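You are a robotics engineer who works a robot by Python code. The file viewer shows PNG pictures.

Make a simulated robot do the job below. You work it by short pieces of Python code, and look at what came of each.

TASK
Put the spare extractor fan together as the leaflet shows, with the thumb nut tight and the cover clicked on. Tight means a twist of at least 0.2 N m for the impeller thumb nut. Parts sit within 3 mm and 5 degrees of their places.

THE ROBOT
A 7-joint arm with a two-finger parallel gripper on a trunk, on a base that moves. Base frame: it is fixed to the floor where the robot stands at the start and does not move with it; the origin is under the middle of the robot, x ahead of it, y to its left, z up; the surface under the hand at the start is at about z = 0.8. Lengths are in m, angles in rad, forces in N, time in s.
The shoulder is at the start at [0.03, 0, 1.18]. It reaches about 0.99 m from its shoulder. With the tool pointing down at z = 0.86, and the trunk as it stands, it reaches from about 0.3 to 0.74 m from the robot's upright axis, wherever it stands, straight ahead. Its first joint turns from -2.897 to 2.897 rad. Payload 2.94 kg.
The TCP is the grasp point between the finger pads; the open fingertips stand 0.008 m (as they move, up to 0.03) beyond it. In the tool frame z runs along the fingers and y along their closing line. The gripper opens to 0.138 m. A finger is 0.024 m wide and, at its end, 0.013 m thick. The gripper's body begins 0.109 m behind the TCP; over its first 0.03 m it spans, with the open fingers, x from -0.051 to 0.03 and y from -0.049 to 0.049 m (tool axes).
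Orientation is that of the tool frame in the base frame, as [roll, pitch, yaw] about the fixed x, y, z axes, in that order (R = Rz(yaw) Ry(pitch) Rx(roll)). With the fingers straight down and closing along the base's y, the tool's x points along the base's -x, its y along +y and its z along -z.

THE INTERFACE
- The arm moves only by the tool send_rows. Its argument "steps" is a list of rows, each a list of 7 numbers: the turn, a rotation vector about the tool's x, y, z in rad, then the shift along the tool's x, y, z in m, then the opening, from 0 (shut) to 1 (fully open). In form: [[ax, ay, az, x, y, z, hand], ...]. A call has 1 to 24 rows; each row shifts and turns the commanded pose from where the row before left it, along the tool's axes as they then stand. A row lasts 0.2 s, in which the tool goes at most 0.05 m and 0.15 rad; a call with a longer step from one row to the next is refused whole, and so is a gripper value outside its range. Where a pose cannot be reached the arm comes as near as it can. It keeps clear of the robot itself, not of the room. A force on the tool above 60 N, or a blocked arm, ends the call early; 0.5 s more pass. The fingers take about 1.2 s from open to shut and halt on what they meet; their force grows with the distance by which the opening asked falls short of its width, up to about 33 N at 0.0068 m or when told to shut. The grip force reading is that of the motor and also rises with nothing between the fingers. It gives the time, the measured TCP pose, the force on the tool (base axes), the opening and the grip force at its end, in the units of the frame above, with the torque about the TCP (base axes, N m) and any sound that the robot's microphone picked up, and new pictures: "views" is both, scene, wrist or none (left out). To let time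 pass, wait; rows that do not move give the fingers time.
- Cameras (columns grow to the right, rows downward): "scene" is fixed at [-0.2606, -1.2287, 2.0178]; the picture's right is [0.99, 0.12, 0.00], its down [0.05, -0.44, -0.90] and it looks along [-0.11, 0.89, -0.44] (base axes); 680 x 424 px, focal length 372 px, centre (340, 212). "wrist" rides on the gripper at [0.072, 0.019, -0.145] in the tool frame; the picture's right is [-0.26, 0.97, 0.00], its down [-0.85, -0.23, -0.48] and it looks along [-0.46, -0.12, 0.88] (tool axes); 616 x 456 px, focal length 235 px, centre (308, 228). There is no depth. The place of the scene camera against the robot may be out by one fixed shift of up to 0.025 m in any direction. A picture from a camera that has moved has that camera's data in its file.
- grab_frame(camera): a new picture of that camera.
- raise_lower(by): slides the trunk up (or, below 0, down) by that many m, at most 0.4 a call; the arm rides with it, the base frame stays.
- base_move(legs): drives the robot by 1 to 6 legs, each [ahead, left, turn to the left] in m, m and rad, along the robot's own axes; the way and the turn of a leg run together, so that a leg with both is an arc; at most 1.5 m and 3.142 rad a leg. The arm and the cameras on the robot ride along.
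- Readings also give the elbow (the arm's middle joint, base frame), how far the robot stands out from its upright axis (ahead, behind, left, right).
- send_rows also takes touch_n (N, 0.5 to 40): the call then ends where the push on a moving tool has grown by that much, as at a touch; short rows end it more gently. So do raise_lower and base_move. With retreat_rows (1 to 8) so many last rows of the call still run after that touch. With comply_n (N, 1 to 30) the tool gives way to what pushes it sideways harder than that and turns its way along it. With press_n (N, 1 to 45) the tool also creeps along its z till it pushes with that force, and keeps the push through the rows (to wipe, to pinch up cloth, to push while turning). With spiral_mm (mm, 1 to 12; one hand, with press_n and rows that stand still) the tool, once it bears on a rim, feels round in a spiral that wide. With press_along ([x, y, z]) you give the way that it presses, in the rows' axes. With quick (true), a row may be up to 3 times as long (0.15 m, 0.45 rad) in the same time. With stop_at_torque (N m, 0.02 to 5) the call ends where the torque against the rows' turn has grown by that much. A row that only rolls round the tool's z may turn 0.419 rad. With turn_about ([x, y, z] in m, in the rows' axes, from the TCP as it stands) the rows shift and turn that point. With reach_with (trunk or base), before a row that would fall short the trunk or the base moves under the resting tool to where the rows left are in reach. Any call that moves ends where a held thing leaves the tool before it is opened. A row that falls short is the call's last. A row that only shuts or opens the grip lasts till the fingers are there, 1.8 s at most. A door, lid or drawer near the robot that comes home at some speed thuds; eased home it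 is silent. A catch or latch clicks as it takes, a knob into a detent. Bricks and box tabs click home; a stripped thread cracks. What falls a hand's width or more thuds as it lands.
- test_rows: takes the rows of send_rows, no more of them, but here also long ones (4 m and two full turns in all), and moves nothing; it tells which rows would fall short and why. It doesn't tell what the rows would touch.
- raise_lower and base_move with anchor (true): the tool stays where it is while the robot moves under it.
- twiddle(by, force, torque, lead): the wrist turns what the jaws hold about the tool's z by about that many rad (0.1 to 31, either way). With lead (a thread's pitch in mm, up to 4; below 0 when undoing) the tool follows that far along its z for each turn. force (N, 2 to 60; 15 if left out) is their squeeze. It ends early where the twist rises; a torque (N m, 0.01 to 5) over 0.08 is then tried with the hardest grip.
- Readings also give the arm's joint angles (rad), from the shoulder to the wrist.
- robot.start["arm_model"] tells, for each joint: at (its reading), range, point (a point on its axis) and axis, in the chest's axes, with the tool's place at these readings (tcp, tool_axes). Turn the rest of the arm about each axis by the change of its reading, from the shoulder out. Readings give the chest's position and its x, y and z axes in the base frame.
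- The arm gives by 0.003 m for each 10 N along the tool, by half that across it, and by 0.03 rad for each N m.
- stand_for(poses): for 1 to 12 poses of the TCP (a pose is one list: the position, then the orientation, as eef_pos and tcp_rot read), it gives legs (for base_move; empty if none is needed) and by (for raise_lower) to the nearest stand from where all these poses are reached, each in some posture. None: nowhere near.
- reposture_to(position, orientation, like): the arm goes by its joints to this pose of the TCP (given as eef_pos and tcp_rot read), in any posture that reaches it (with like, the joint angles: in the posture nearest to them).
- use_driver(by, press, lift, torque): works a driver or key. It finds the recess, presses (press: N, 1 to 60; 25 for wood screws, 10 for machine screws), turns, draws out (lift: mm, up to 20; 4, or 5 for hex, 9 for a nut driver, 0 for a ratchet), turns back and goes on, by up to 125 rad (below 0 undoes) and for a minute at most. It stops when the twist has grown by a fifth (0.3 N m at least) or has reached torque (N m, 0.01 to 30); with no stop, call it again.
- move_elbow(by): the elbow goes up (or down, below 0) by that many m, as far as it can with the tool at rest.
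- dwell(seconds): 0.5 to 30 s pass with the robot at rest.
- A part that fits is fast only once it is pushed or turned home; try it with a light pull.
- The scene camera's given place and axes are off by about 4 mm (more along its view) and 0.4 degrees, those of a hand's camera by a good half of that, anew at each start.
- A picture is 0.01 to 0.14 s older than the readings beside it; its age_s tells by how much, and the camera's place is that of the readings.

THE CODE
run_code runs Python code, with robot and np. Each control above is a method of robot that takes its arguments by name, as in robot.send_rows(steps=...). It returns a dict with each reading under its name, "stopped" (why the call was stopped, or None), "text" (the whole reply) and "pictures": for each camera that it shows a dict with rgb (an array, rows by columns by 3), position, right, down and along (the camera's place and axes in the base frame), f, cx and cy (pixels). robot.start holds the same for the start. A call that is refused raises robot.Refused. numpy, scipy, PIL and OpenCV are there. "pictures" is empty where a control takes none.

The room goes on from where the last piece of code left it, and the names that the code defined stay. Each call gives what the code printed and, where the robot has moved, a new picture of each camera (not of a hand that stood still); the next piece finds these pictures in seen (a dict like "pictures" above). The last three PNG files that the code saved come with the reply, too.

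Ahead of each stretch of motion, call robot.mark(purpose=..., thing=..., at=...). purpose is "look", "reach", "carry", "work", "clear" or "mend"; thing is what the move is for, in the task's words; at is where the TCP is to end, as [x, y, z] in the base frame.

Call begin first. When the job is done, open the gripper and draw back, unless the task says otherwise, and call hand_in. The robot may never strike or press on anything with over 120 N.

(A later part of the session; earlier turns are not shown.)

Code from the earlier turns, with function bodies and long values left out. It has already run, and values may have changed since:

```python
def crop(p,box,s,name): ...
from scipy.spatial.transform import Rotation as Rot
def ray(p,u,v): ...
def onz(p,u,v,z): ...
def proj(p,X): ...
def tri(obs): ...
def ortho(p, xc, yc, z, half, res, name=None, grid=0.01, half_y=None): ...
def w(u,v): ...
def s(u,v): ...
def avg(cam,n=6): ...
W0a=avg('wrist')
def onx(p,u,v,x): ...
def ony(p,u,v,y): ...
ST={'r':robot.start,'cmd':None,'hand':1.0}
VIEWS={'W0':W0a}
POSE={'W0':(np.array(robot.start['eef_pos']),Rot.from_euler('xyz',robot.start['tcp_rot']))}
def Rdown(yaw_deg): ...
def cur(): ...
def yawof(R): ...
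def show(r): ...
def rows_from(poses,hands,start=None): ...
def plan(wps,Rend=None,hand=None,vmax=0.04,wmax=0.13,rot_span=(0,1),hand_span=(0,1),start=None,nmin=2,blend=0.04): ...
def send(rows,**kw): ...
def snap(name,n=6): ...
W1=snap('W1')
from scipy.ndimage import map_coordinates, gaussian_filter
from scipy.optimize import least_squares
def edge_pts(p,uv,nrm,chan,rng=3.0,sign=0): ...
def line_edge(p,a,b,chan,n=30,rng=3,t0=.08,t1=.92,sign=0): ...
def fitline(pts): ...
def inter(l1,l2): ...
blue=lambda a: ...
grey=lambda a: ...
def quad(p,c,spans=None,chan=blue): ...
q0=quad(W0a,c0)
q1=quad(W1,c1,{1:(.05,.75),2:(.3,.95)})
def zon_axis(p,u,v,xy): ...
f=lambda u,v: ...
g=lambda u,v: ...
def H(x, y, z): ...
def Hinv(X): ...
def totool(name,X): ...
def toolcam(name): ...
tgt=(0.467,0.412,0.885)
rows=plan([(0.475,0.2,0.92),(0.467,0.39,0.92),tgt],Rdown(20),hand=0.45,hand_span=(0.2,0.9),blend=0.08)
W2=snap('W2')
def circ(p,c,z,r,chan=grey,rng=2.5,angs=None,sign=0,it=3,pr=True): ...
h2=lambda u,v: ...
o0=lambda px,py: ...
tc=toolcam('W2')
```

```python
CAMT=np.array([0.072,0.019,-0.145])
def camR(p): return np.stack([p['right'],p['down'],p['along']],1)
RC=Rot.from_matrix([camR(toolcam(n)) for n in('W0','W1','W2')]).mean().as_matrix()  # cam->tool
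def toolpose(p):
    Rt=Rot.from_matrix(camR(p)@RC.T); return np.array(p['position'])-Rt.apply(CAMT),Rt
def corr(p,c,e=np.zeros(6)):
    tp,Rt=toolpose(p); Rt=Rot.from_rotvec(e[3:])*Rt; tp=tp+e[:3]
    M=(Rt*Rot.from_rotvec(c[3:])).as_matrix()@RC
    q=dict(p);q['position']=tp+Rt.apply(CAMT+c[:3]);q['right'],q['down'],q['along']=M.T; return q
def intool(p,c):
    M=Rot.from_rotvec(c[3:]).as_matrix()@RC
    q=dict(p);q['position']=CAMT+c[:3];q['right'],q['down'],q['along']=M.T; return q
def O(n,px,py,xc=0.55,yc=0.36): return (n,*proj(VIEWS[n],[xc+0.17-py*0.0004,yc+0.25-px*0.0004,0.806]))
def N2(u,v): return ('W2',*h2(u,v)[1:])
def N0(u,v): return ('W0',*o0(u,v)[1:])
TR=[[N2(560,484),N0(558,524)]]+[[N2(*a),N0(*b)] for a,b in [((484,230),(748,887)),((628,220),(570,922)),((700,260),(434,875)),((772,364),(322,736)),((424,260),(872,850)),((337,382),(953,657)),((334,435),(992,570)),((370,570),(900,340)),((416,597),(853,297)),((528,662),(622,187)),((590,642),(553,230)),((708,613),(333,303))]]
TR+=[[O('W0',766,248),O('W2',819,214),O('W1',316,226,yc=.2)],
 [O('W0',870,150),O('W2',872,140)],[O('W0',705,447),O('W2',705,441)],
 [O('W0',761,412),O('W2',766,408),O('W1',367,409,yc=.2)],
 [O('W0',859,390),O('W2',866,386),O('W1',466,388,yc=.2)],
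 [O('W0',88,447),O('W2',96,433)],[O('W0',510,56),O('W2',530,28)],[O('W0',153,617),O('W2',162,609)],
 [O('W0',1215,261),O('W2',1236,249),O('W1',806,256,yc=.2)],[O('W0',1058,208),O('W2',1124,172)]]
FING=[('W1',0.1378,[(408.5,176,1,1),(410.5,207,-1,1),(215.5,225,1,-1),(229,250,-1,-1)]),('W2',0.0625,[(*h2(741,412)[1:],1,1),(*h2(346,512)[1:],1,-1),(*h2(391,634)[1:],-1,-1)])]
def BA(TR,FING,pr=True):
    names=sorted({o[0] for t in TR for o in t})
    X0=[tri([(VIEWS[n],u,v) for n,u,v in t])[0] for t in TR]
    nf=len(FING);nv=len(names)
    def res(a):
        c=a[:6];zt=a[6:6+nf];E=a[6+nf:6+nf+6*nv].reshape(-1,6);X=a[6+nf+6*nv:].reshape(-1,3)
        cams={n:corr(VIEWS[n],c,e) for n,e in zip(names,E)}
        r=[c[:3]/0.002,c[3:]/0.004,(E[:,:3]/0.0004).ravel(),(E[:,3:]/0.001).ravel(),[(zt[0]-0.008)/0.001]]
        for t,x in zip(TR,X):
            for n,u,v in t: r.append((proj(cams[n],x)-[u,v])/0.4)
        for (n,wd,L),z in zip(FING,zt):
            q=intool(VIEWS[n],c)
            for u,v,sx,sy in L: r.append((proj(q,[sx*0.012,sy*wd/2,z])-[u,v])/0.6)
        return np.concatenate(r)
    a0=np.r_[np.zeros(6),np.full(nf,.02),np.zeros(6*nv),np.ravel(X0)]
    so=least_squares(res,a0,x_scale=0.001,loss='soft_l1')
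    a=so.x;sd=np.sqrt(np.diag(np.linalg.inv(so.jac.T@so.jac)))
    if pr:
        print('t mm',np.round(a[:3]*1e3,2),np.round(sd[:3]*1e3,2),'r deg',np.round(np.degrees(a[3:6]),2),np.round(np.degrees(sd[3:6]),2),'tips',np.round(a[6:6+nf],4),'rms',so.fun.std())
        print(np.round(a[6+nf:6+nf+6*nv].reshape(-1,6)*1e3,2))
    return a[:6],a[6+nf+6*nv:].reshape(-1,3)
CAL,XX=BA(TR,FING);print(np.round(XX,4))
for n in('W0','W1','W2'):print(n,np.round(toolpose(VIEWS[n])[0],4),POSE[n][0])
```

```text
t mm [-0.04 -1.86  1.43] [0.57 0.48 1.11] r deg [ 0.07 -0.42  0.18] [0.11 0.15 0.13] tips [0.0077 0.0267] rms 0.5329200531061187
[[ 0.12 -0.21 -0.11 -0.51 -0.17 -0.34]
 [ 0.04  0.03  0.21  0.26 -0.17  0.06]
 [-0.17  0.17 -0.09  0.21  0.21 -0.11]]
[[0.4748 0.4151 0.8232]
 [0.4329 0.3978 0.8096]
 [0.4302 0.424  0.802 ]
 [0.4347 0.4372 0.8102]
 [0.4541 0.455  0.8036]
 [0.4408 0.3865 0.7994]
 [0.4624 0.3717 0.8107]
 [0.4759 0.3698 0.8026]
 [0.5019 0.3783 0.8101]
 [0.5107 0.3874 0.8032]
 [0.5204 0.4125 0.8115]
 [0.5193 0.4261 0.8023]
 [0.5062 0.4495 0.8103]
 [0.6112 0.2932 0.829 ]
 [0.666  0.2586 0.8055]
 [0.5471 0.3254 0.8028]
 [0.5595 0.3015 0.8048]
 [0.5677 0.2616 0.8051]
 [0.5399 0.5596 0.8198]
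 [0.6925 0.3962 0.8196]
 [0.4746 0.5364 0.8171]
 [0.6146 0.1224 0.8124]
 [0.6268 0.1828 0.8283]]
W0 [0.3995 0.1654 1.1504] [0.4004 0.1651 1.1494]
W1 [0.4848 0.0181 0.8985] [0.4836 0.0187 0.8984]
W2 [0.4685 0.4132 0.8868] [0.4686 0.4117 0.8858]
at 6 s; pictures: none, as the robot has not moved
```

```python
C=lambda n:corr(VIEWS[n],CAL)
def square(p,c,z,side,ang,chan=grey,rng=2,sign=0,span=0.6,n=12,it=3,mask=None,fix=False,pr=True):
    c=np.array(c[:2],float);a=np.radians(ang)
    for k in range(it):
        Y=[];K=[]
        for j in range(4):
            b=a+j*np.pi/2;N=np.array([np.cos(b),np.sin(b),0]);T=np.array([-np.sin(b),np.cos(b),0])
            X=np.r_[c,z]+N*side/2+np.linspace(-span,span,n)[:,None]*T*side/2
            uv=proj(p,X);Tt=proj(p,X+1e-4*T)-uv;nr=np.stack([Tt[:,1],-Tt[:,0]],1);nr/=np.linalg.norm(nr,axis=1)[:,None]
            nr*=np.sign(((proj(p,X+1e-4*N)-uv)*nr).sum(1))[:,None]
            ok=np.ones(n,bool) if mask is None else np.array([mask(j,u) for u in uv])
            if ok.sum()==0: continue
            pts,st=edge_pts(p,uv[ok],nr[ok],chan,rng,sign)
            Y+=[onz(p,*u,z)[:2] for u in pts];K+=[j]*len(pts)
        Y=np.array(Y);K=np.array(K)
        so=least_squares(lambda q:np.r_[((Y[:,0]-q[0])*np.cos(q[2]+K*np.pi/2)+(Y[:,1]-q[1])*np.sin(q[2]+K*np.pi/2)-q[3]/2)*1000,(q[3]-side)*(1e6 if fix else 0)],[*c,a,side],loss='cauchy',f_scale=.2,x_scale=[1e-3,1e-3,1e-2,1e-3])
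        c=so.x[:2];a=so.x[2];side=so.x[3]
    if pr: print('square z',z,np.round(c,4),'ang %.2f side %.4f'%(np.degrees(a),side),'med res mm %.2f'%np.median(np.abs(so.fun)),len(Y))
    return c,np.degrees(a),side
for z in (0.821,0.823,0.825):
    c=onz(C('W2'),*h2(560,482)[1:],z)
    circ(C('W2'),c,z,0.016,sign=-1);square(C('W2'),c,z,0.0086,19,sign=1)
for z in (0.848,0.85,0.852,0.854):
    for n,q in(('W0',q0),('W1',q1)):
        X=np.array([onz(C(n),*u,z) for u in q]); e=np.roll(X,-1,0)-X
        print(z,np.round(X.mean(0),4),np.round(np.linalg.norm(e,axis=1),4),np.round(np.degrees(np.arctan2(e[:,1],e[:,0])),1))
```

```text
circle z 0.821 [0.4758 0.415 ] dia 0.0323 med res mm 0.17
square z 0.821 [0.4759 0.4149] ang 18.83 side 0.0085 med res mm 0.03 48
circle z 0.823 [0.4751 0.4149] dia 0.0319 med res mm 0.17
square z 0.823 [0.4752 0.4148] ang 18.83 side 0.0084 med res mm 0.03 48
circle z 0.825 [0.4743 0.4148] dia 0.0316 med res mm 0.17
square z 0.825 [0.4744 0.4147] ang 18.83 side 0.0083 med res mm 0.03 48
0.848 [0.4786 0.0214 0.848 ] [0.1522 0.1526 0.1526 0.1524] [-93.   -3.1  87.1 177. ]
0.848 [ 0.4779 -0.0699  0.848 ] [0.1541 0.1546 0.155  0.1547] [-91.9  -2.3  88.  178. ]
0.85 [0.4779 0.0222 0.85  ] [0.1516 0.1519 0.152  0.1517] [-93.   -3.1  87.1 177. ]
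0.85 [ 0.4772 -0.0689  0.85  ] [0.1525 0.153  0.1534 0.1531] [-91.9  -2.3  88.  178. ]
0.852 [0.4772 0.0229 0.852 ] [0.1509 0.1512 0.1513 0.151 ] [-93.   -3.1  87.1 177. ]
0.852 [ 0.4765 -0.0678  0.852 ] [0.1509 0.1514 0.1518 0.1515] [-91.9  -2.3  88.  178. ]
0.854 [0.4766 0.0236 0.854 ] [0.1502 0.1505 0.1506 0.1503] [-93.   -3.1  87.1 177. ]
0.854 [ 0.4758 -0.0667  0.854 ] [0.1494 0.1498 0.1502 0.1499] [-91.9  -2.3  88.  178. ]
at 6 s; pictures: none, as the robot has not moved
```

```python
def cur():
    a=robot.grab_frame(camera='wrist'); a=a['pictures']['wrist'] if 'pictures' in a else a
    return toolpose(a)
def show(r):
    ST['r']=r
    p,R=cur(); z=R.as_matrix()[:,2]
    print('t',r['clock'],'pos',np.round(p,4),'(read',r['eef_pos'],') yaw %.2f'%yawof(R),'zax',np.round(z,4),'F',r['wrist_force'],'M',r['moment'],'w',r['gripper_width'],'gf',r['grip_force'],'stop',r['stopped'])
    ex=[l for l in r['text'].split('\n') if not any(l.startswith(k) for k in ('clock','eef_pos','tcp_rot','wrist_force','moment','gripper_w','grip_f','elbow','trunk','robot x','stands','chest'))]
    print('   ',' | '.join(ex))
    return r
tgt=(0.4748,0.4148,0.8425)
robot.mark(purpose='reach',thing='impeller',at=list(tgt))
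rows=plan([(0.4748,0.4148,0.865),tgt],Rdown(18.8),hand=0.36,vmax=0.014,blend=0.02)
print(len(rows));send(rows)
snap('W3');p=C('W3')
for z in (0.821,0.823,0.825):
    square(p,(0.4752,0.4148),z,0.0084,18.8,sign=1)
crop(p,(230,130,410,290),6,'a.png')
```

```text
6
t 7.2 pos [0.4761 0.4154 0.8445] (read [0.4756, 0.415, 0.8442] ) yaw 18.81 zax [-1.e-03  3.e-04 -1.e+00] F [0.4, 0.4, 3.8] M [0.0, -0.07, -0.03] w 0.0505 gf 0.1 stop None
    joint angles: [-0.906, 1.073, -0.271, 1.267, 0.321, 0.845, 0.229] | joints allow a turn about the tool's z of: [3.142, -3.84]
square z 0.821 [0.475  0.4158] ang 17.75 side 0.0087 med res mm 0.06 48
square z 0.823 [0.4741 0.4157] ang 17.75 side 0.0086 med res mm 0.06 48
square z 0.825 [0.4733 0.4156] ang 17.75 side 0.0084 med res mm 0.07 48
at 7 s; pictures: scene, wrist, a.png
```

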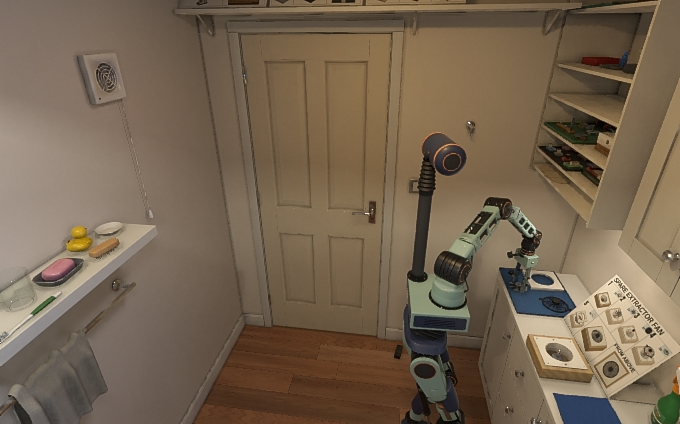

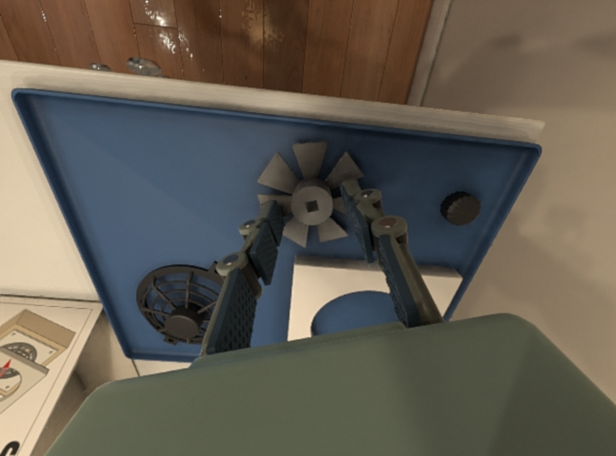

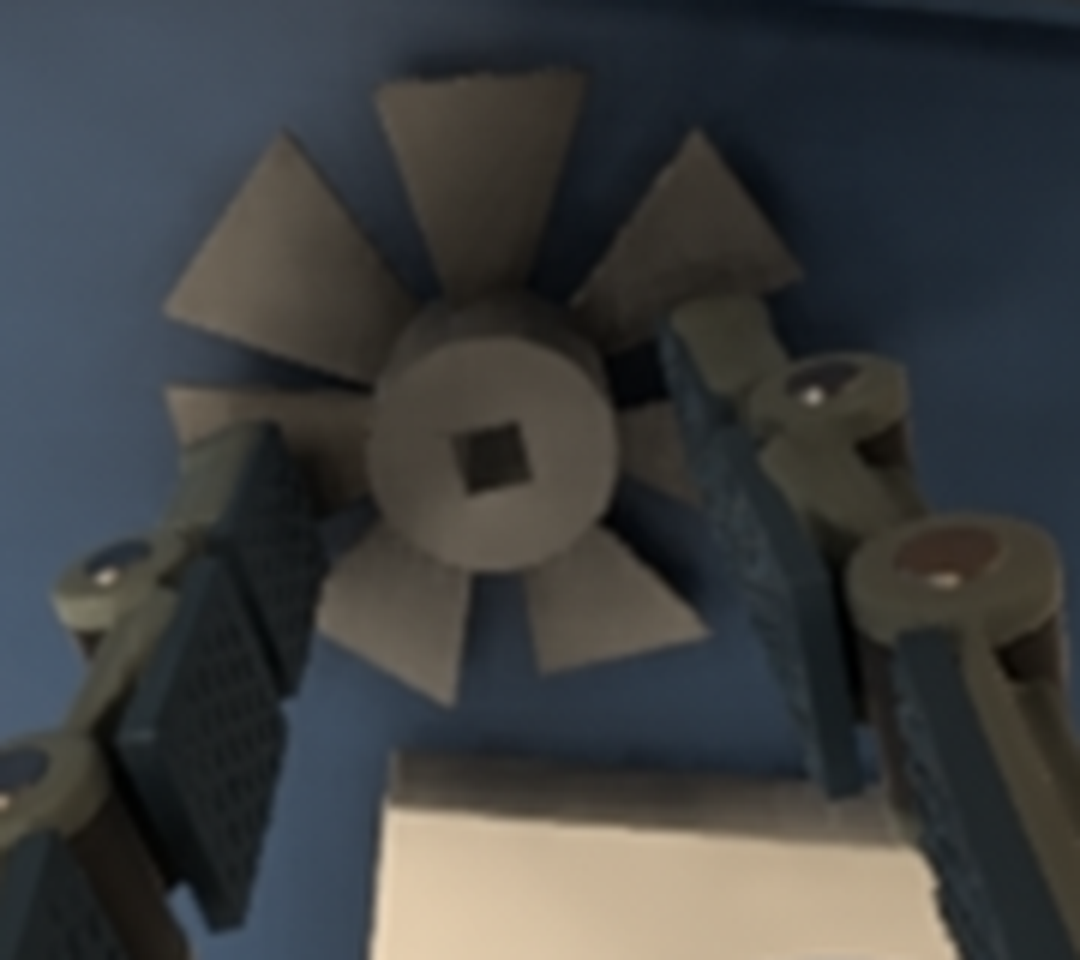

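```python
print(robot.dwell(seconds=0.5)['wrist_force'] if False else '')
for z in (0.821,0.825,0.829):
    for n in('W2','W3'):
        circ(C(n),onz(C(n),*( h2(560,482)[1:] if n=='W2' else (230+493/6-.5,130+455/6-.5)),z),z,0.0158,sign=-1,angs=np.r_[-50:50:4,60:120:4,150:210:4,240:300:4])
ortho(VIEWS['W3'],0.55,0.36,0.806,0.17,0.0004,'a.png',0.05,0.25)
ortho(C('W3'),0.475,0.415,0.812,0.06,0.00012,'b.png',0.01)
ortho(C('W2'),0.475,0.415,0.812,0.06,0.00012,'c.png',0.01)
```

```text
circle z 0.821 [0.4759 0.415 ] dia 0.0322 med res mm 0.17
circle z 0.821 [0.475  0.4158] dia 0.0325 med res mm 0.14
circle z 0.825 [0.4743 0.4148] dia 0.0316 med res mm 0.17
circle z 0.825 [0.4732 0.4156] dia 0.0317 med res mm 0.14
circle z 0.829 [0.4728 0.4146] dia 0.0310 med res mm 0.17
circle z 0.829 [0.4715 0.4154] dia 0.0309 med res mm 0.14
at 7 s; pictures: a.png, b.png, c.png
```

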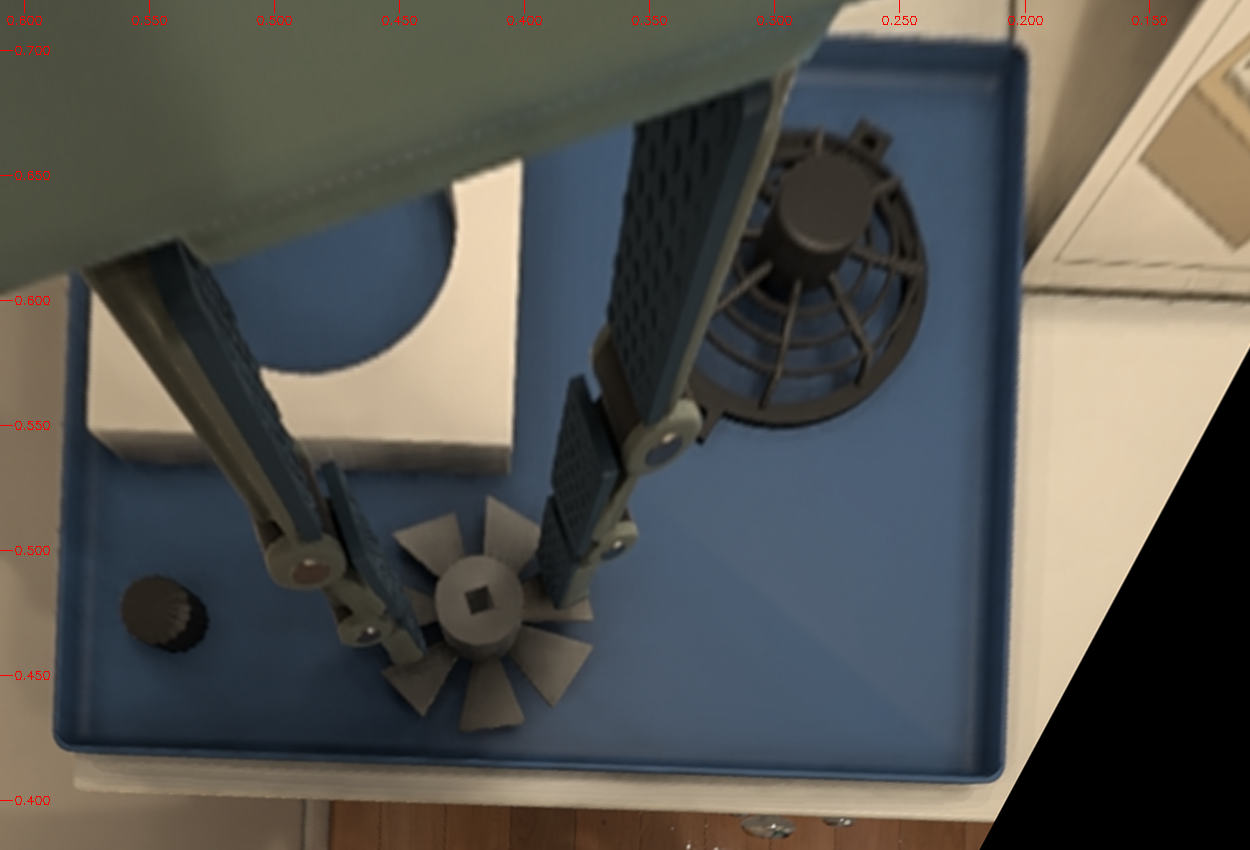

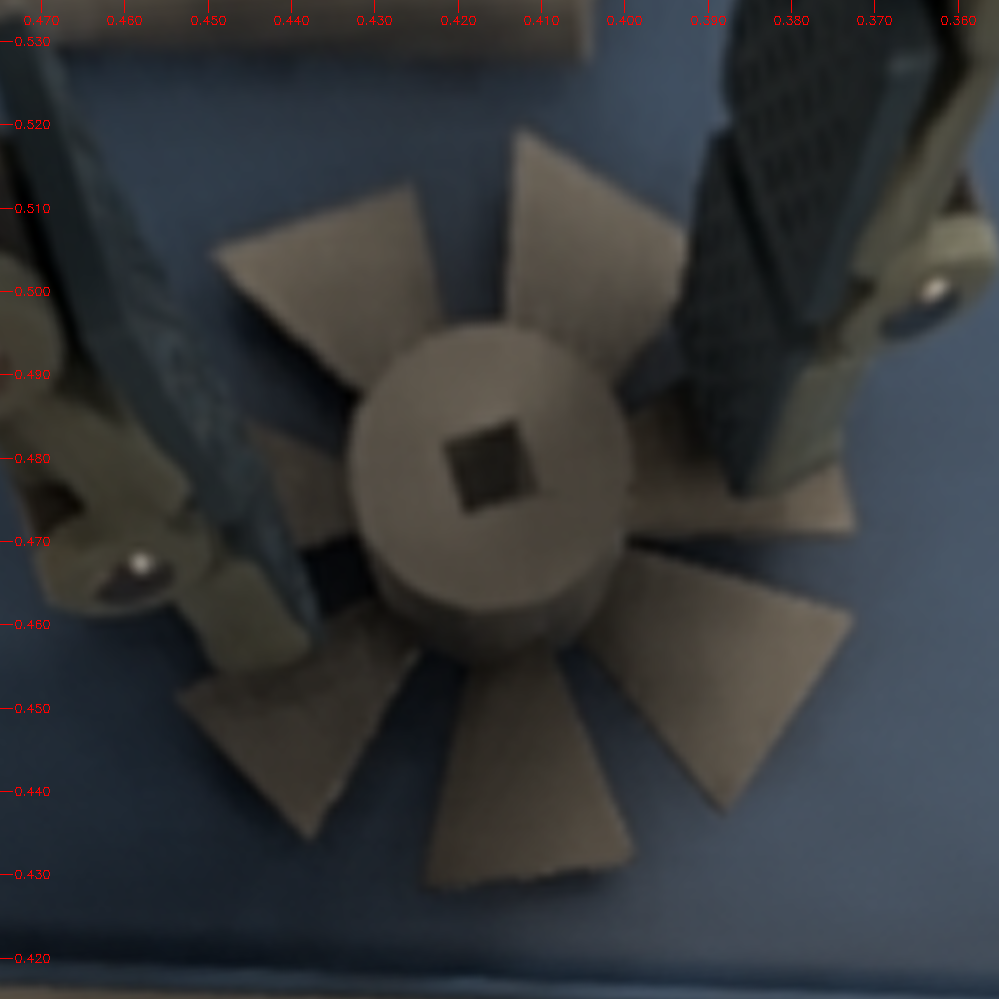

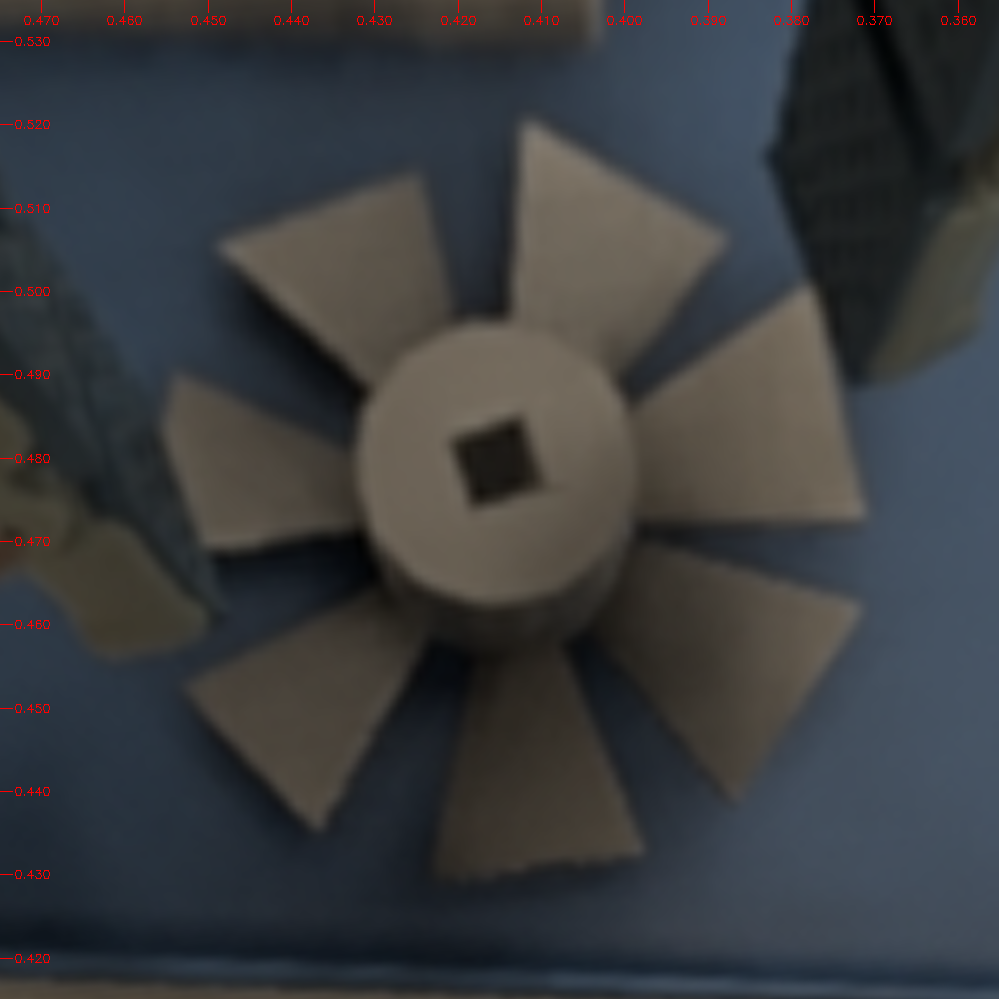

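```python
p,R=cur()
robot.mark(purpose='reach',thing='impeller',at=[0.473,0.4152,0.847])
d=R.inv().apply([-0.003,0.0,0.004])
send([[0,0,0,*d,0.33],[0,0,0,0,0,0,0.17],[0,0,0,0,0,0,0.17]])
snap('W4');p=C('W4')
crop(p,(230,130,410,290),6,'a.png')
t=intool(VIEWS['W4'],CAL)
for z in (0.017,0.019,0.021,0.023):
    square(t,onz(t,312,207,z),z,0.0084,0,sign=1)
```

```text
t 8.3 pos [0.4729 0.413  0.8482] (read [0.4725, 0.4135, 0.8451] ) yaw 18.85 zax [-5.e-04 -2.e-04 -1.e+00] F [-0.1, 0.1, -0.3] M [-0.03, -0.02, -0.01] w 0.0317 gf 32.1 stop None
    mean force: [0.25, -0.02, -0.05] | joint angles: [-0.911, 1.058, -0.272, 1.288, 0.319, 0.838, 0.23] | joints allow a turn about the tool's z of: [3.142, -3.84]
square z 0.017 [0.0022 0.0002] ang 1.02 side 0.0083 med res mm 0.09 48
square z 0.019 [0.0014 0.    ] ang 1.04 side 0.0084 med res mm 0.09 48
square z 0.021 [ 0.0005 -0.0002] ang 1.04 side 0.0085 med res mm 0.09 48
square z 0.023 [-0.0004 -0.0004] ang 1.05 side 0.0086 med res mm 0.09 48
at 8 s; pictures: scene, wrist, a.png
```

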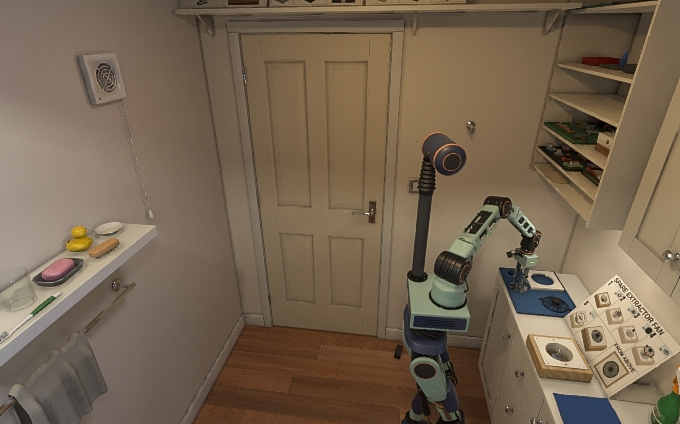

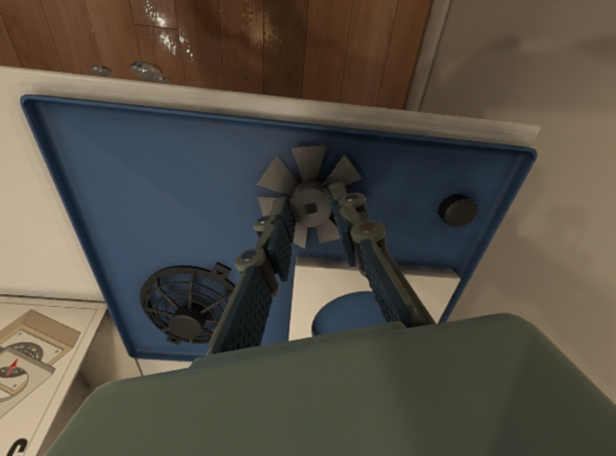

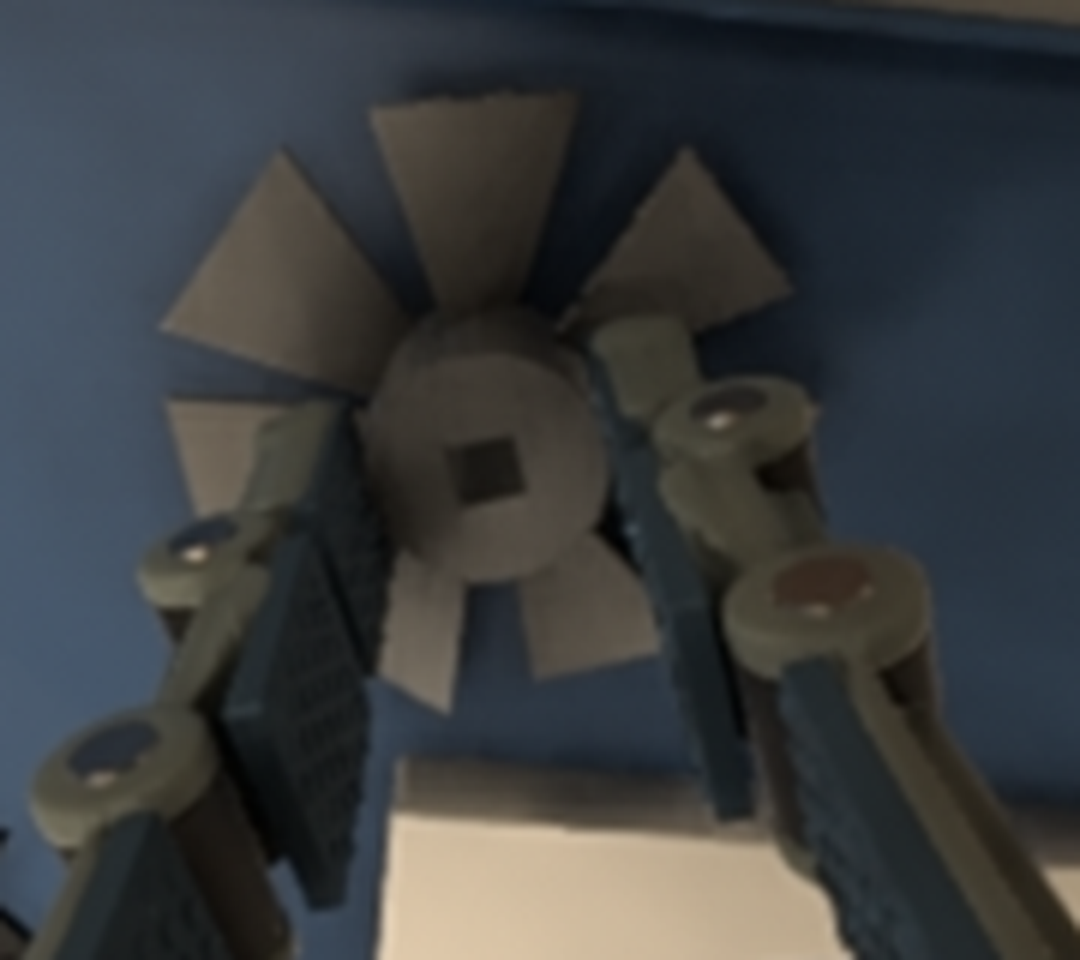

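```python
tgt=(0.4765,-0.066,0.912)
robot.mark(purpose='carry',thing='impeller',at=[0.4765,-0.066,0.868])
rows=plan([(0.473,0.41,0.93),(0.4765,-0.05,0.94),tgt],Rdown(-1.0),vmax=0.042,rot_span=(0.15,0.9),blend=0.06)
print(len(rows),robot.test_rows(steps=rows)['text']);send(rows)
snap('W5');p=C('W5')
crop(p,(170,70,450,330),4.5,'a.png')
t=intool(VIEWS['W5'],CAL)
square(t,onz(t,312,207,0.019),0.019,0.0084,0,sign=1)
```

```text
15 every row is in reach
t 11.8 pos [ 0.4735 -0.0658  0.9145] (read [0.4737, -0.0658, 0.913] ) yaw -1.40 zax [ 6.0e-04 -2.1e-03 -1.0e+00] F [0.1, -1.0, -0.2] M [-0.01, -0.04, 0.0] w 0.0317 gf 32.2 stop None
    joint angles: [-0.157, 0.625, -0.37, 1.972, 0.374, 0.611, -0.435] | joints allow a turn about the tool's z of: [4.014, -3.84]
square z 0.019 [0.0014 0.0002] ang 0.69 side 0.0082 med res mm 0.04 48
at 12 s; pictures: scene, wrist, a.png
```

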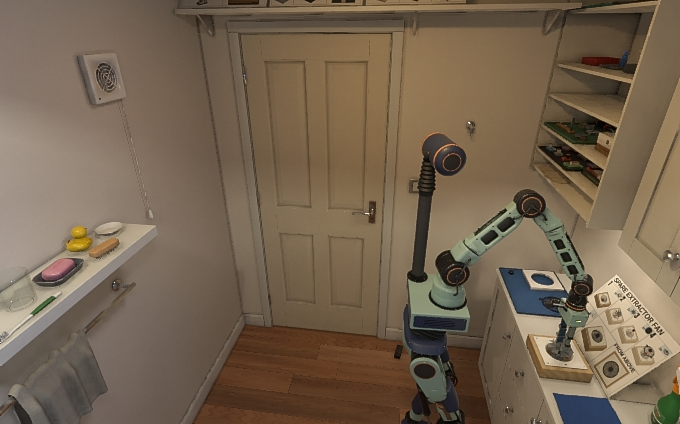

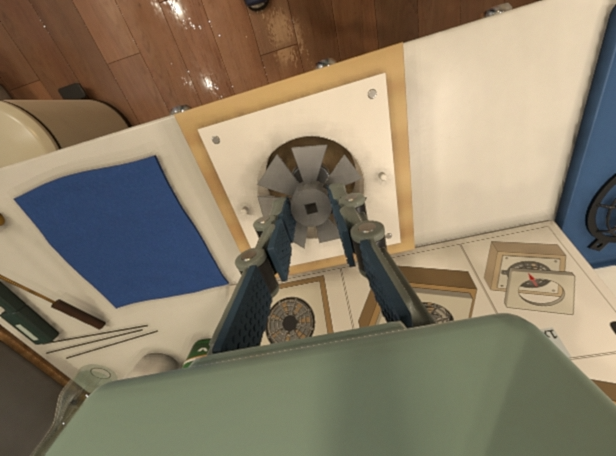

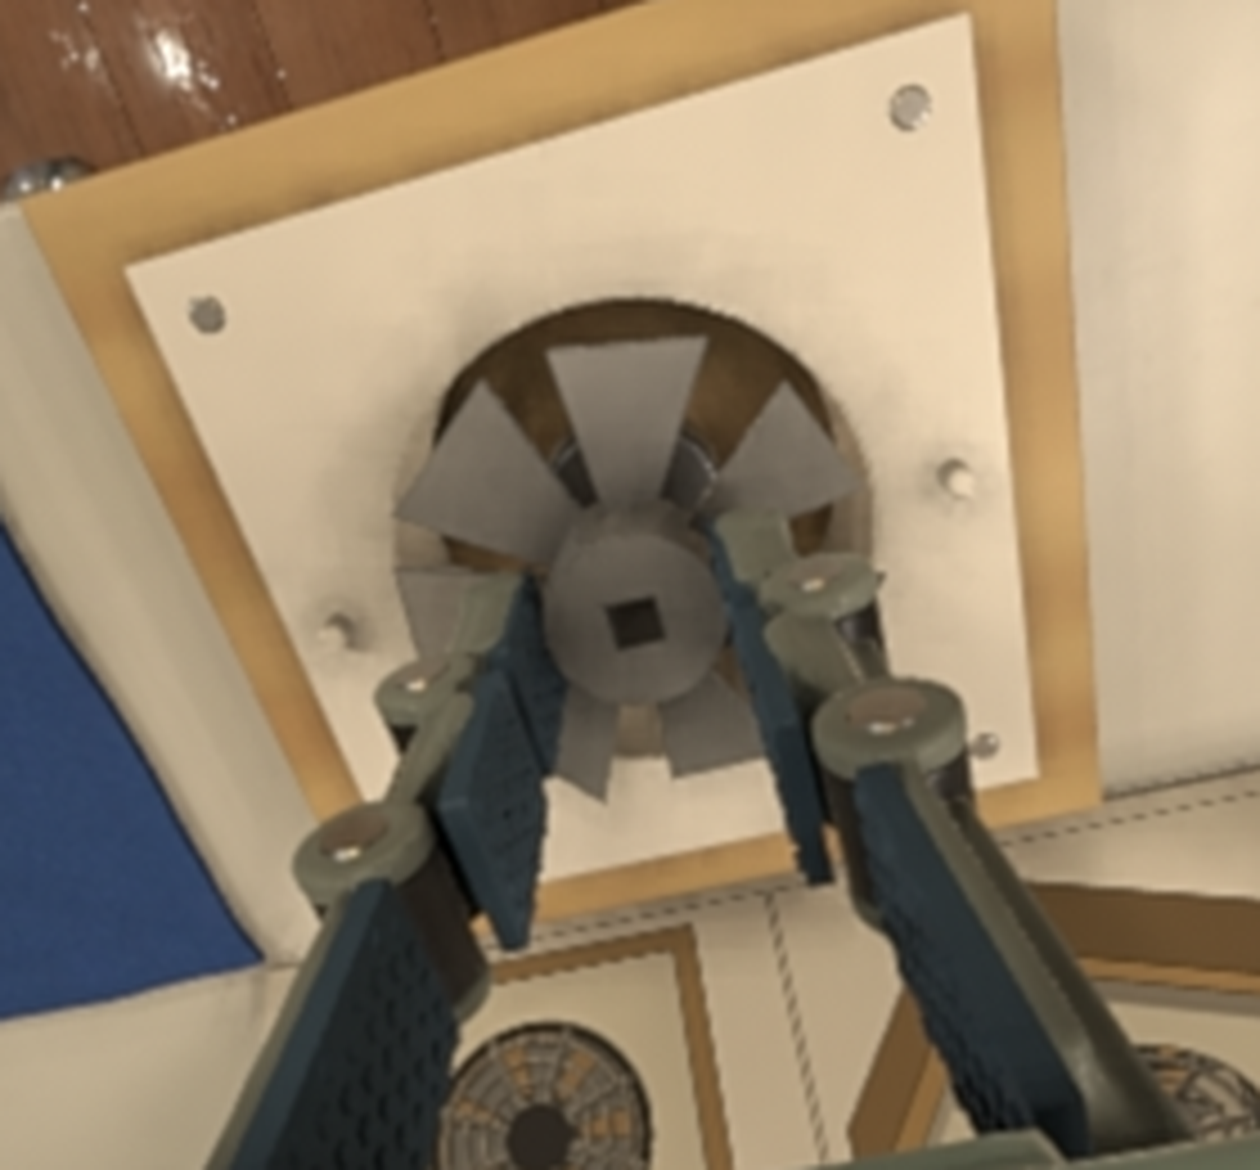

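```python
def samp(p,uv):
    return np.stack([map_coordinates(p['rgb'][...,k].astype(float),[uv[:,1],uv[:,0]],order=1,mode='nearest') for k in range(3)],1)
def plate_pts(p,c,z,ang,side=0.15,rng=4):
    out=[];K=[]
    for j in range(4):
        b=np.radians(ang)+j*np.pi/2;N=np.array([np.cos(b),np.sin(b),0]);T=np.array([-np.sin(b),np.cos(b),0])
        X=np.r_[c[:2],z]+N*side/2+np.linspace(-.93,.93,50)[:,None]*T*side/2
        uv=proj(p,X);Tt=proj(p,X+1e-4*T)-uv;nr=np.stack([Tt[:,1],-Tt[:,0]],1);nr/=np.linalg.norm(nr,axis=1)[:,None]
        nr*=np.sign(((proj(p,X+1e-4*N)-uv)*nr).sum(1))[:,None]
        pts,st=edge_pts(p,uv,nr,blue,rng,-1)
        i=samp(p,pts-2.5*nr);o=samp(p,pts+2.5*nr)
        ok=(i[:,2]/i[:,0]>0.68)&(i[:,0]>130)&(o[:,2]/o[:,0]<0.62)&(o[:,0]>100)&(o[:,1]/o[:,0]<0.88)
        out+=list(pts[ok]);K+=[j]*ok.sum()
    return np.array(out),np.array(K)
def plate_fit(p,c,z,ang,side=0.15,tilt=True,pr=True):
    a=np.r_[c[:2],z,np.radians(ang),0,0]
    for it in range(3):
        uv,K=plate_pts(p,a[:2],a[2],np.degrees(a[3]),side,rng=4 if it==0 else 2.5)
        D=np.array([ray(p,*u)[1] for u in uv]);o=p['position']
        def res(q):
            Rm=(Rot.from_rotvec([q[4],q[5],0])*Rot.from_euler('z',q[3])).as_matrix()
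            ol=(o-q[:3])@Rm;dl=D@Rm;Y=ol+dl*(-ol[2]/dl[:,2])[:,None]
            return np.r_[(Y[:,0]*np.cos(K*np.pi/2)+Y[:,1]*np.sin(K*np.pi/2)-side/2)*1000,q[4:]*(0 if tilt else 1e5)]
        so=least_squares(res,a,loss='cauchy',f_scale=.15,x_scale=1e-3);a=so.x
    if pr: print('plate',np.round(a[:3],4),'ang %.2f tilt'%np.degrees(a[3]),np.round(np.degrees(a[4:]),2),np.bincount(K),'res %.2f'%np.median(np.abs(so.fun)))
    return a
for n in('W1','W5'):
    for q in (VIEWS[n],C(n)):
        plate_fit(q,(0.4755,-0.066),0.854,-2,tilt=True);plate_fit(q,(0.4755,-0.066),0.854,-2,tilt=False)
tp,Rt=toolpose(VIEWS['W5'])
for zt in (0.018,0.020,0.022):
    c,a,sd_=square(t,onz(t,312,207,zt),zt,0.0084,0,sign=1,pr=False); cc,rr=circ(t,c,zt,0.0158,chan=blue,angs=np.r_[-50:50:4,130:230:4],pr=False)
    print(zt,np.round(tp+Rt.apply([*c,zt]),4),'bore yaw',round(yawof(Rt)-a,2),round(sd_,4),np.round(tp+Rt.apply([*cc,zt]),4),round(2*rr,4))
```

```text
plate [ 0.4748 -0.0646  0.8544] ang -1.77 tilt [-0.06  0.08] [39 50 50 39] res 0.03
plate [ 0.4747 -0.0646  0.8544] ang -1.74 tilt [-0.  0.] [39 50 50 39] res 0.05
plate [ 0.4758 -0.0669  0.8535] ang -1.95 tilt [-0.13 -0.35] [39 50 50 39] res 0.03
plate [ 0.4759 -0.0668  0.8538] ang -1.98 tilt [ 0. -0.] [39 50 50 39] res 0.05
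plate [ 0.4733 -0.0637  0.8557] ang -1.81 tilt [0.06 0.11] [25 50 50 40] res 0.03
plate [ 0.4732 -0.0637  0.8556] ang -1.81 tilt [-0.  0.] [25 50 50 40] res 0.04
plate [ 0.4747 -0.0661  0.8548] ang -1.99 tilt [-0.01 -0.32] [25 50 50 40] res 0.03
plate [ 0.4747 -0.0661  0.855 ] ang -1.98 tilt [ 0. -0.] [25 50 50 40] res 0.06
0.018 [ 0.4717 -0.0655  0.8965] bore yaw -2.09 0.0082 [ 0.4715 -0.066   0.8965] 0.0313
0.02 [ 0.4726 -0.0657  0.8945] bore yaw -2.09 0.0083 [ 0.4723 -0.0663  0.8945] 0.0316
0.022 [ 0.4734 -0.0659  0.8925] bore yaw -2.09 0.0084 [ 0.4732 -0.0665  0.8925] 0.032
at 12 s; pictures: none, as the robot has not moved
```

```python
def BA2(pr=True):
    # finger corners give the shift; the level plate gives the tilt
    def res(a):
        c=a[:6];r=[c[:3]/0.002,(c[3:]-np.radians([0,-0.09,0]))/np.radians([.07,.05,.15]),[(a[6]-0.008)/0.001]]
        for (n,wd,L),z in zip(FING,a[6:]):
            q=intool(VIEWS[n],c)
            for u,v,sx,sy in L: r.append((proj(q,[sx*0.012,sy*wd/2,z])-[u,v])/0.6)
        return np.concatenate(r)
    so=least_squares(res,np.r_[np.zeros(6),[.01]*len(FING)],x_scale=1e-3);print(np.round(so.x[:3]*1e3,2),np.round(np.degrees(so.x[3:6]),2),so.x[6:]);return so.x[:6]
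CAL=BA2()
def imp_check(n):
    a=plate_fit(C(n),(0.4745,-0.066),0.854,-2,tilt=False)
    tp,Rt=toolpose(VIEWS[n]);t=intool(VIEWS[n],CAL)
    zt=0.0215
    for k in range(3):
        c,ang,sd_=square(t,onz(t,312,207,zt),zt,0.0084,0,sign=1,pr=False)
    B=tp+Rt.apply([*c,zt]);print('bore tool',np.round(c,4),'side %.4f'%sd_,'world',np.round(B,4),'yaw %.2f'%(yawof(Rt)-ang),'-> need mm',np.round((a[:2]-B[:2])*1e3,2),'hub top over plate %.4f'%(B[2]-a[2]))
    return a[:2]-B[:2],a
e,a=imp_check('W5')
p,R=cur()
robot.mark(purpose='carry',thing='impeller',at=[0.4745,-0.066,0.87])
d=R.inv().apply([e[0],e[1],-0.006]);d2=R.inv().apply([0,0,-0.007])
send([[0,0,0,*d,.17],[0,0,0,*d2,.17],[0,0,0,*d2,.17]],touch_n=4)
snap('W6');imp_check('W6')
crop(VIEWS['W6'],(230,130,410,290),6,'a.png')
```

```text
[-0.76 -2.33  0.9 ] [ 0.01 -0.09 -0.03] [0.00777455 0.02735954]
plate [ 0.4743 -0.0661  0.8549] ang -1.78 tilt [0. 0.] [25 50 50 40] res 0.03
bore tool [ 0.0004 -0.0001] side 0.0084 world [ 0.4731 -0.0659  0.893 ] yaw -1.87 -> need mm [ 1.2  -0.16] hub top over plate 0.0381
t 13.1 pos [ 0.4746 -0.0641  0.8918] (read [0.4738, -0.0645, 0.8928] ) yaw -1.33 zax [-3.0e-04 -2.8e-03 -1.0e+00] F [0.4, -0.2, -0.1] M [-0.03, 0.02, 0.01] w 0.0317 gf 32.6 stop None
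    joint angles: [-0.154, 0.672, -0.363, 1.974, 0.419, 0.567, -0.471] | joints allow a turn about the tool's z of: [4.014, -3.84]
plate [ 0.4753 -0.0654  0.8531] ang -1.69 tilt [-0.  0.] [28 50 50 37] res 0.04
bore tool [ 0.0004 -0.0001] side 0.0083 world [ 0.4742 -0.0642  0.8703] yaw -1.48 -> need mm [ 1.14 -1.2 ] hub top over plate 0.0172
at 13 s; pictures: scene, wrist, a.png
```

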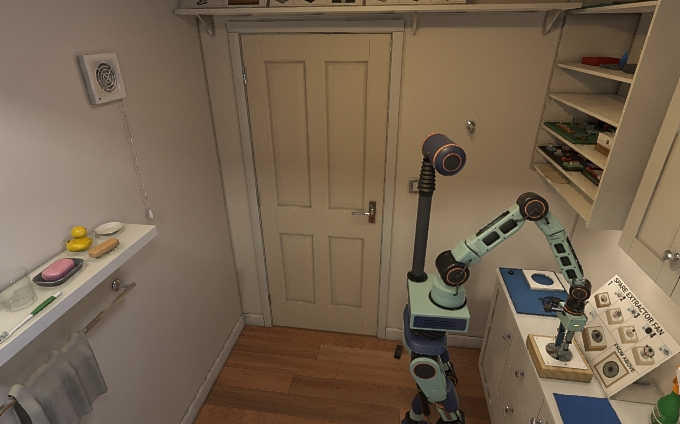

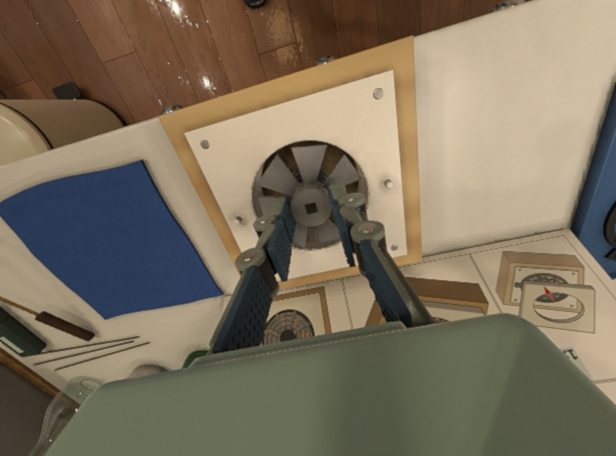

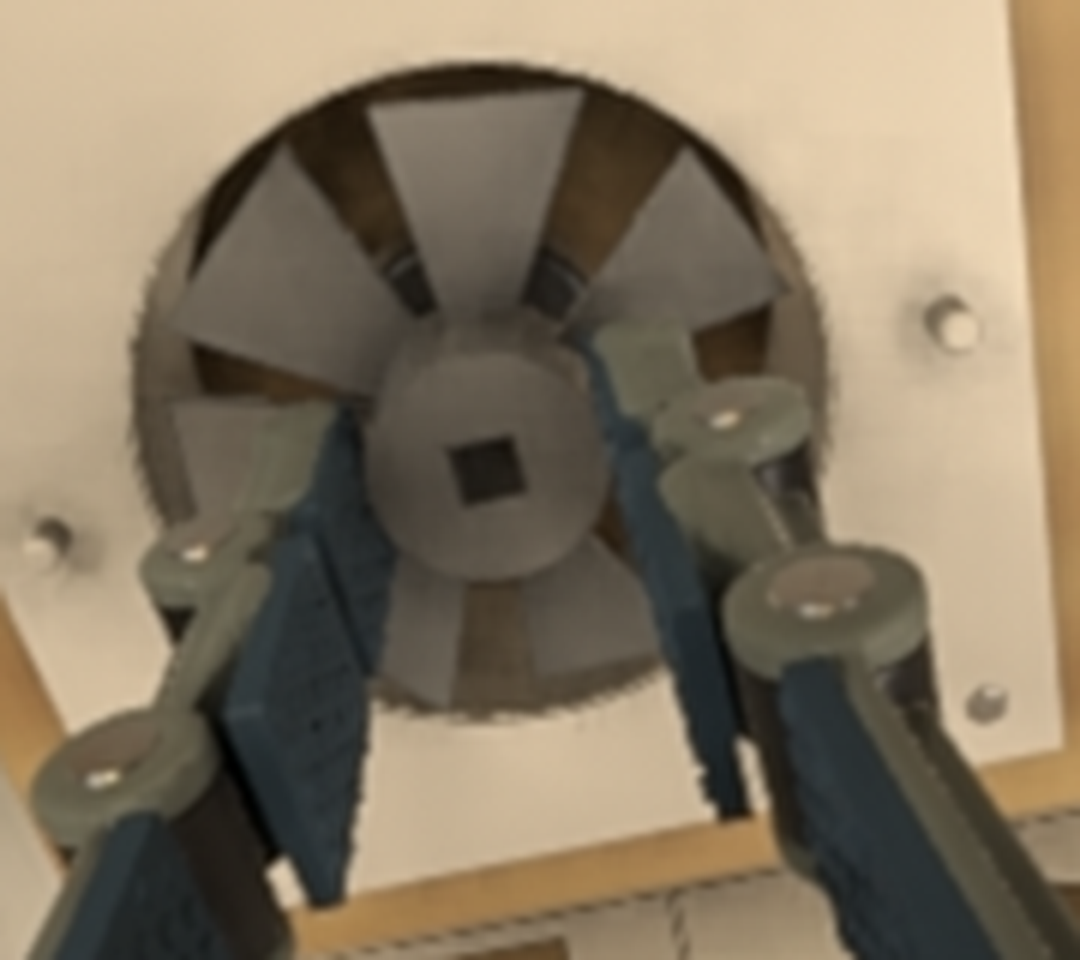

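```python
p,R=cur()
d=R.inv().apply([0.0010,-0.0011,0]);d2=R.inv().apply([0,0,-0.002]);d3=R.inv().apply([0,0,-0.004])
send([[0,0,0,*d,.17],[0,0,0,*d2,.17],[0,0,0,*d2,.17]]+[[0,0,0,*d3,.17]]*4+[[0,0,0,*d2,.17]]*3,touch_n=5)
snap('W7');imp_check('W7')
crop(VIEWS['W7'],(230,130,410,290),6,'a.png')
```

```text
t 15.3 pos [ 0.4749 -0.0674  0.8732] (read [0.4732, -0.0661, 0.8727] ) yaw -1.35 zax [-0.0015 -0.0014 -1.    ] F [-0.6, 0.3, 0.5] M [0.02, 0.02, 0.03] w 0.0317 gf 31.9 stop stopped in row 8: the force on the tool changed by as much as was asked; the commanded pose now lies on the row's line, as far along as the tool got
    joint angles: [-0.127, 0.714, -0.335, 1.965, 0.436, 0.531, -0.489] | joints allow a turn about the tool's z of: [4.014, -3.84] | stopped in row 8: the force on the tool changed by as much as was asked; the commanded pose now lies on the row's line, as far along as the tool got
plate [ 0.4749 -0.0674  0.8539] ang -1.75 tilt [0. 0.] [32 50 50 35] res 0.05
bore tool [-0.0012 -0.0001] side 0.0094 world [ 0.4761 -0.0675  0.8517] yaw -2.49 -> need mm [-1.19  0.11] hub top over plate -0.0022
at 15 s; pictures: scene, wrist, a.png
```

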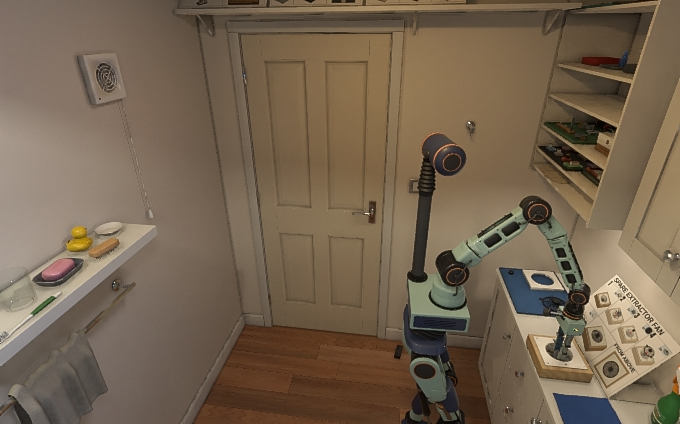

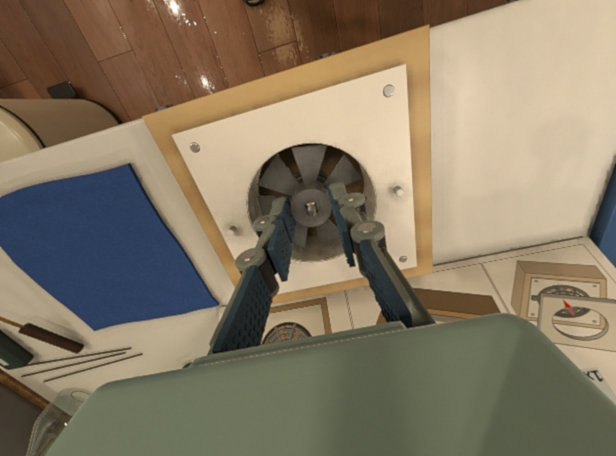

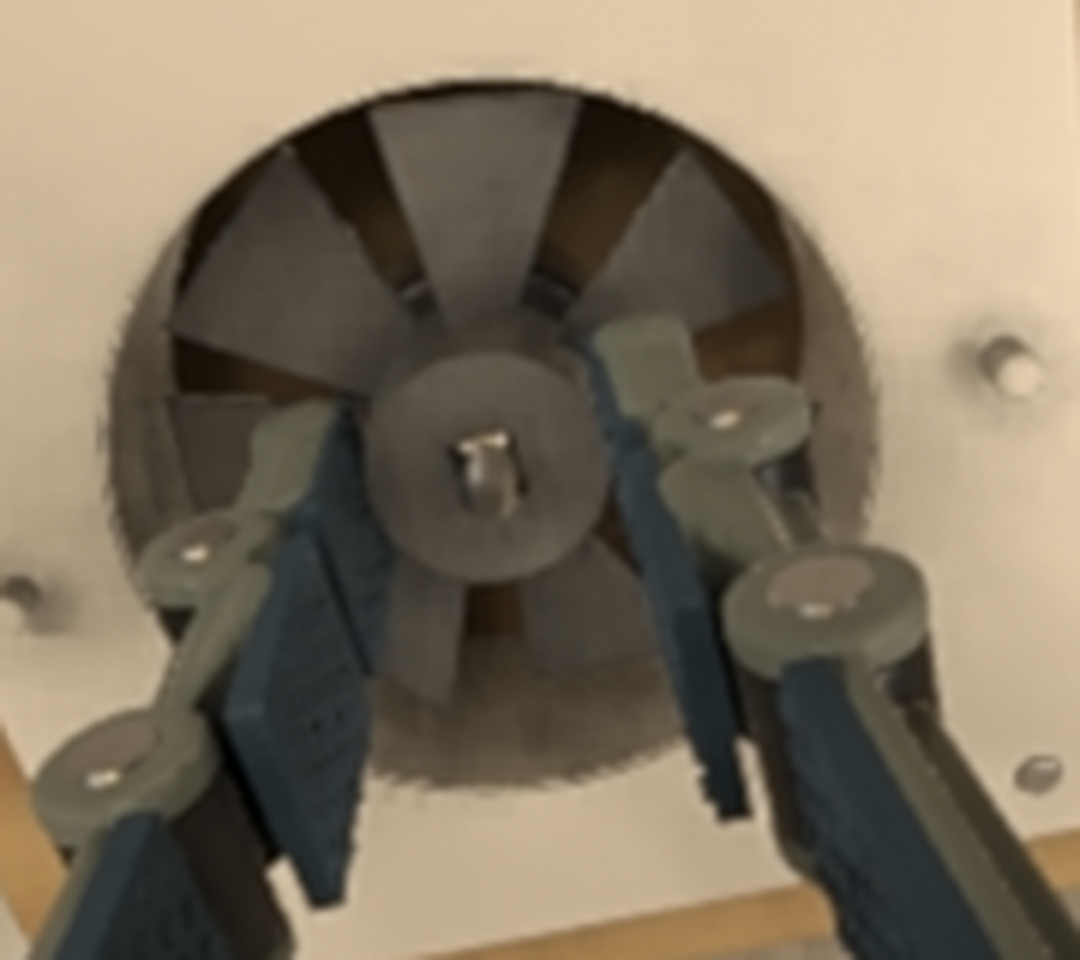

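```python
robot.mark(purpose='work',thing='impeller',at=[0.4745,-0.0665,0.87])
send([[0,0,0,0,0,0,.17]]*4,press_n=10)
snap('W8');imp_check('W8')
crop(VIEWS['W8'],(230,130,410,290),6,'a.png')
```

```text
t 16.2 pos [ 0.4749 -0.0675  0.8733] (read [0.4732, -0.0662, 0.8727] ) yaw -1.34 zax [-9.e-04 -6.e-04 -1.e+00] F [-1.6, 1.5, 10.8] M [0.03, 0.12, 0.01] w 0.0317 gf 31.7 stop None
    mean force: [-1.44, 1.96, 8.69] | joint angles: [-0.126, 0.717, -0.333, 1.963, 0.436, 0.532, -0.489] | joints allow a turn about the tool's z of: [4.014, -3.84]
plate [ 0.4749 -0.0674  0.854 ] ang -1.75 tilt [0. 0.] [32 50 50 35] res 0.04
bore tool [-0.0012 -0.    ] side 0.0093 world [ 0.4761 -0.0676  0.8518] yaw -3.00 -> need mm [-1.15  0.11] hub top over plate -0.0022
at 16 s; pictures: scene, wrist, a.png
```

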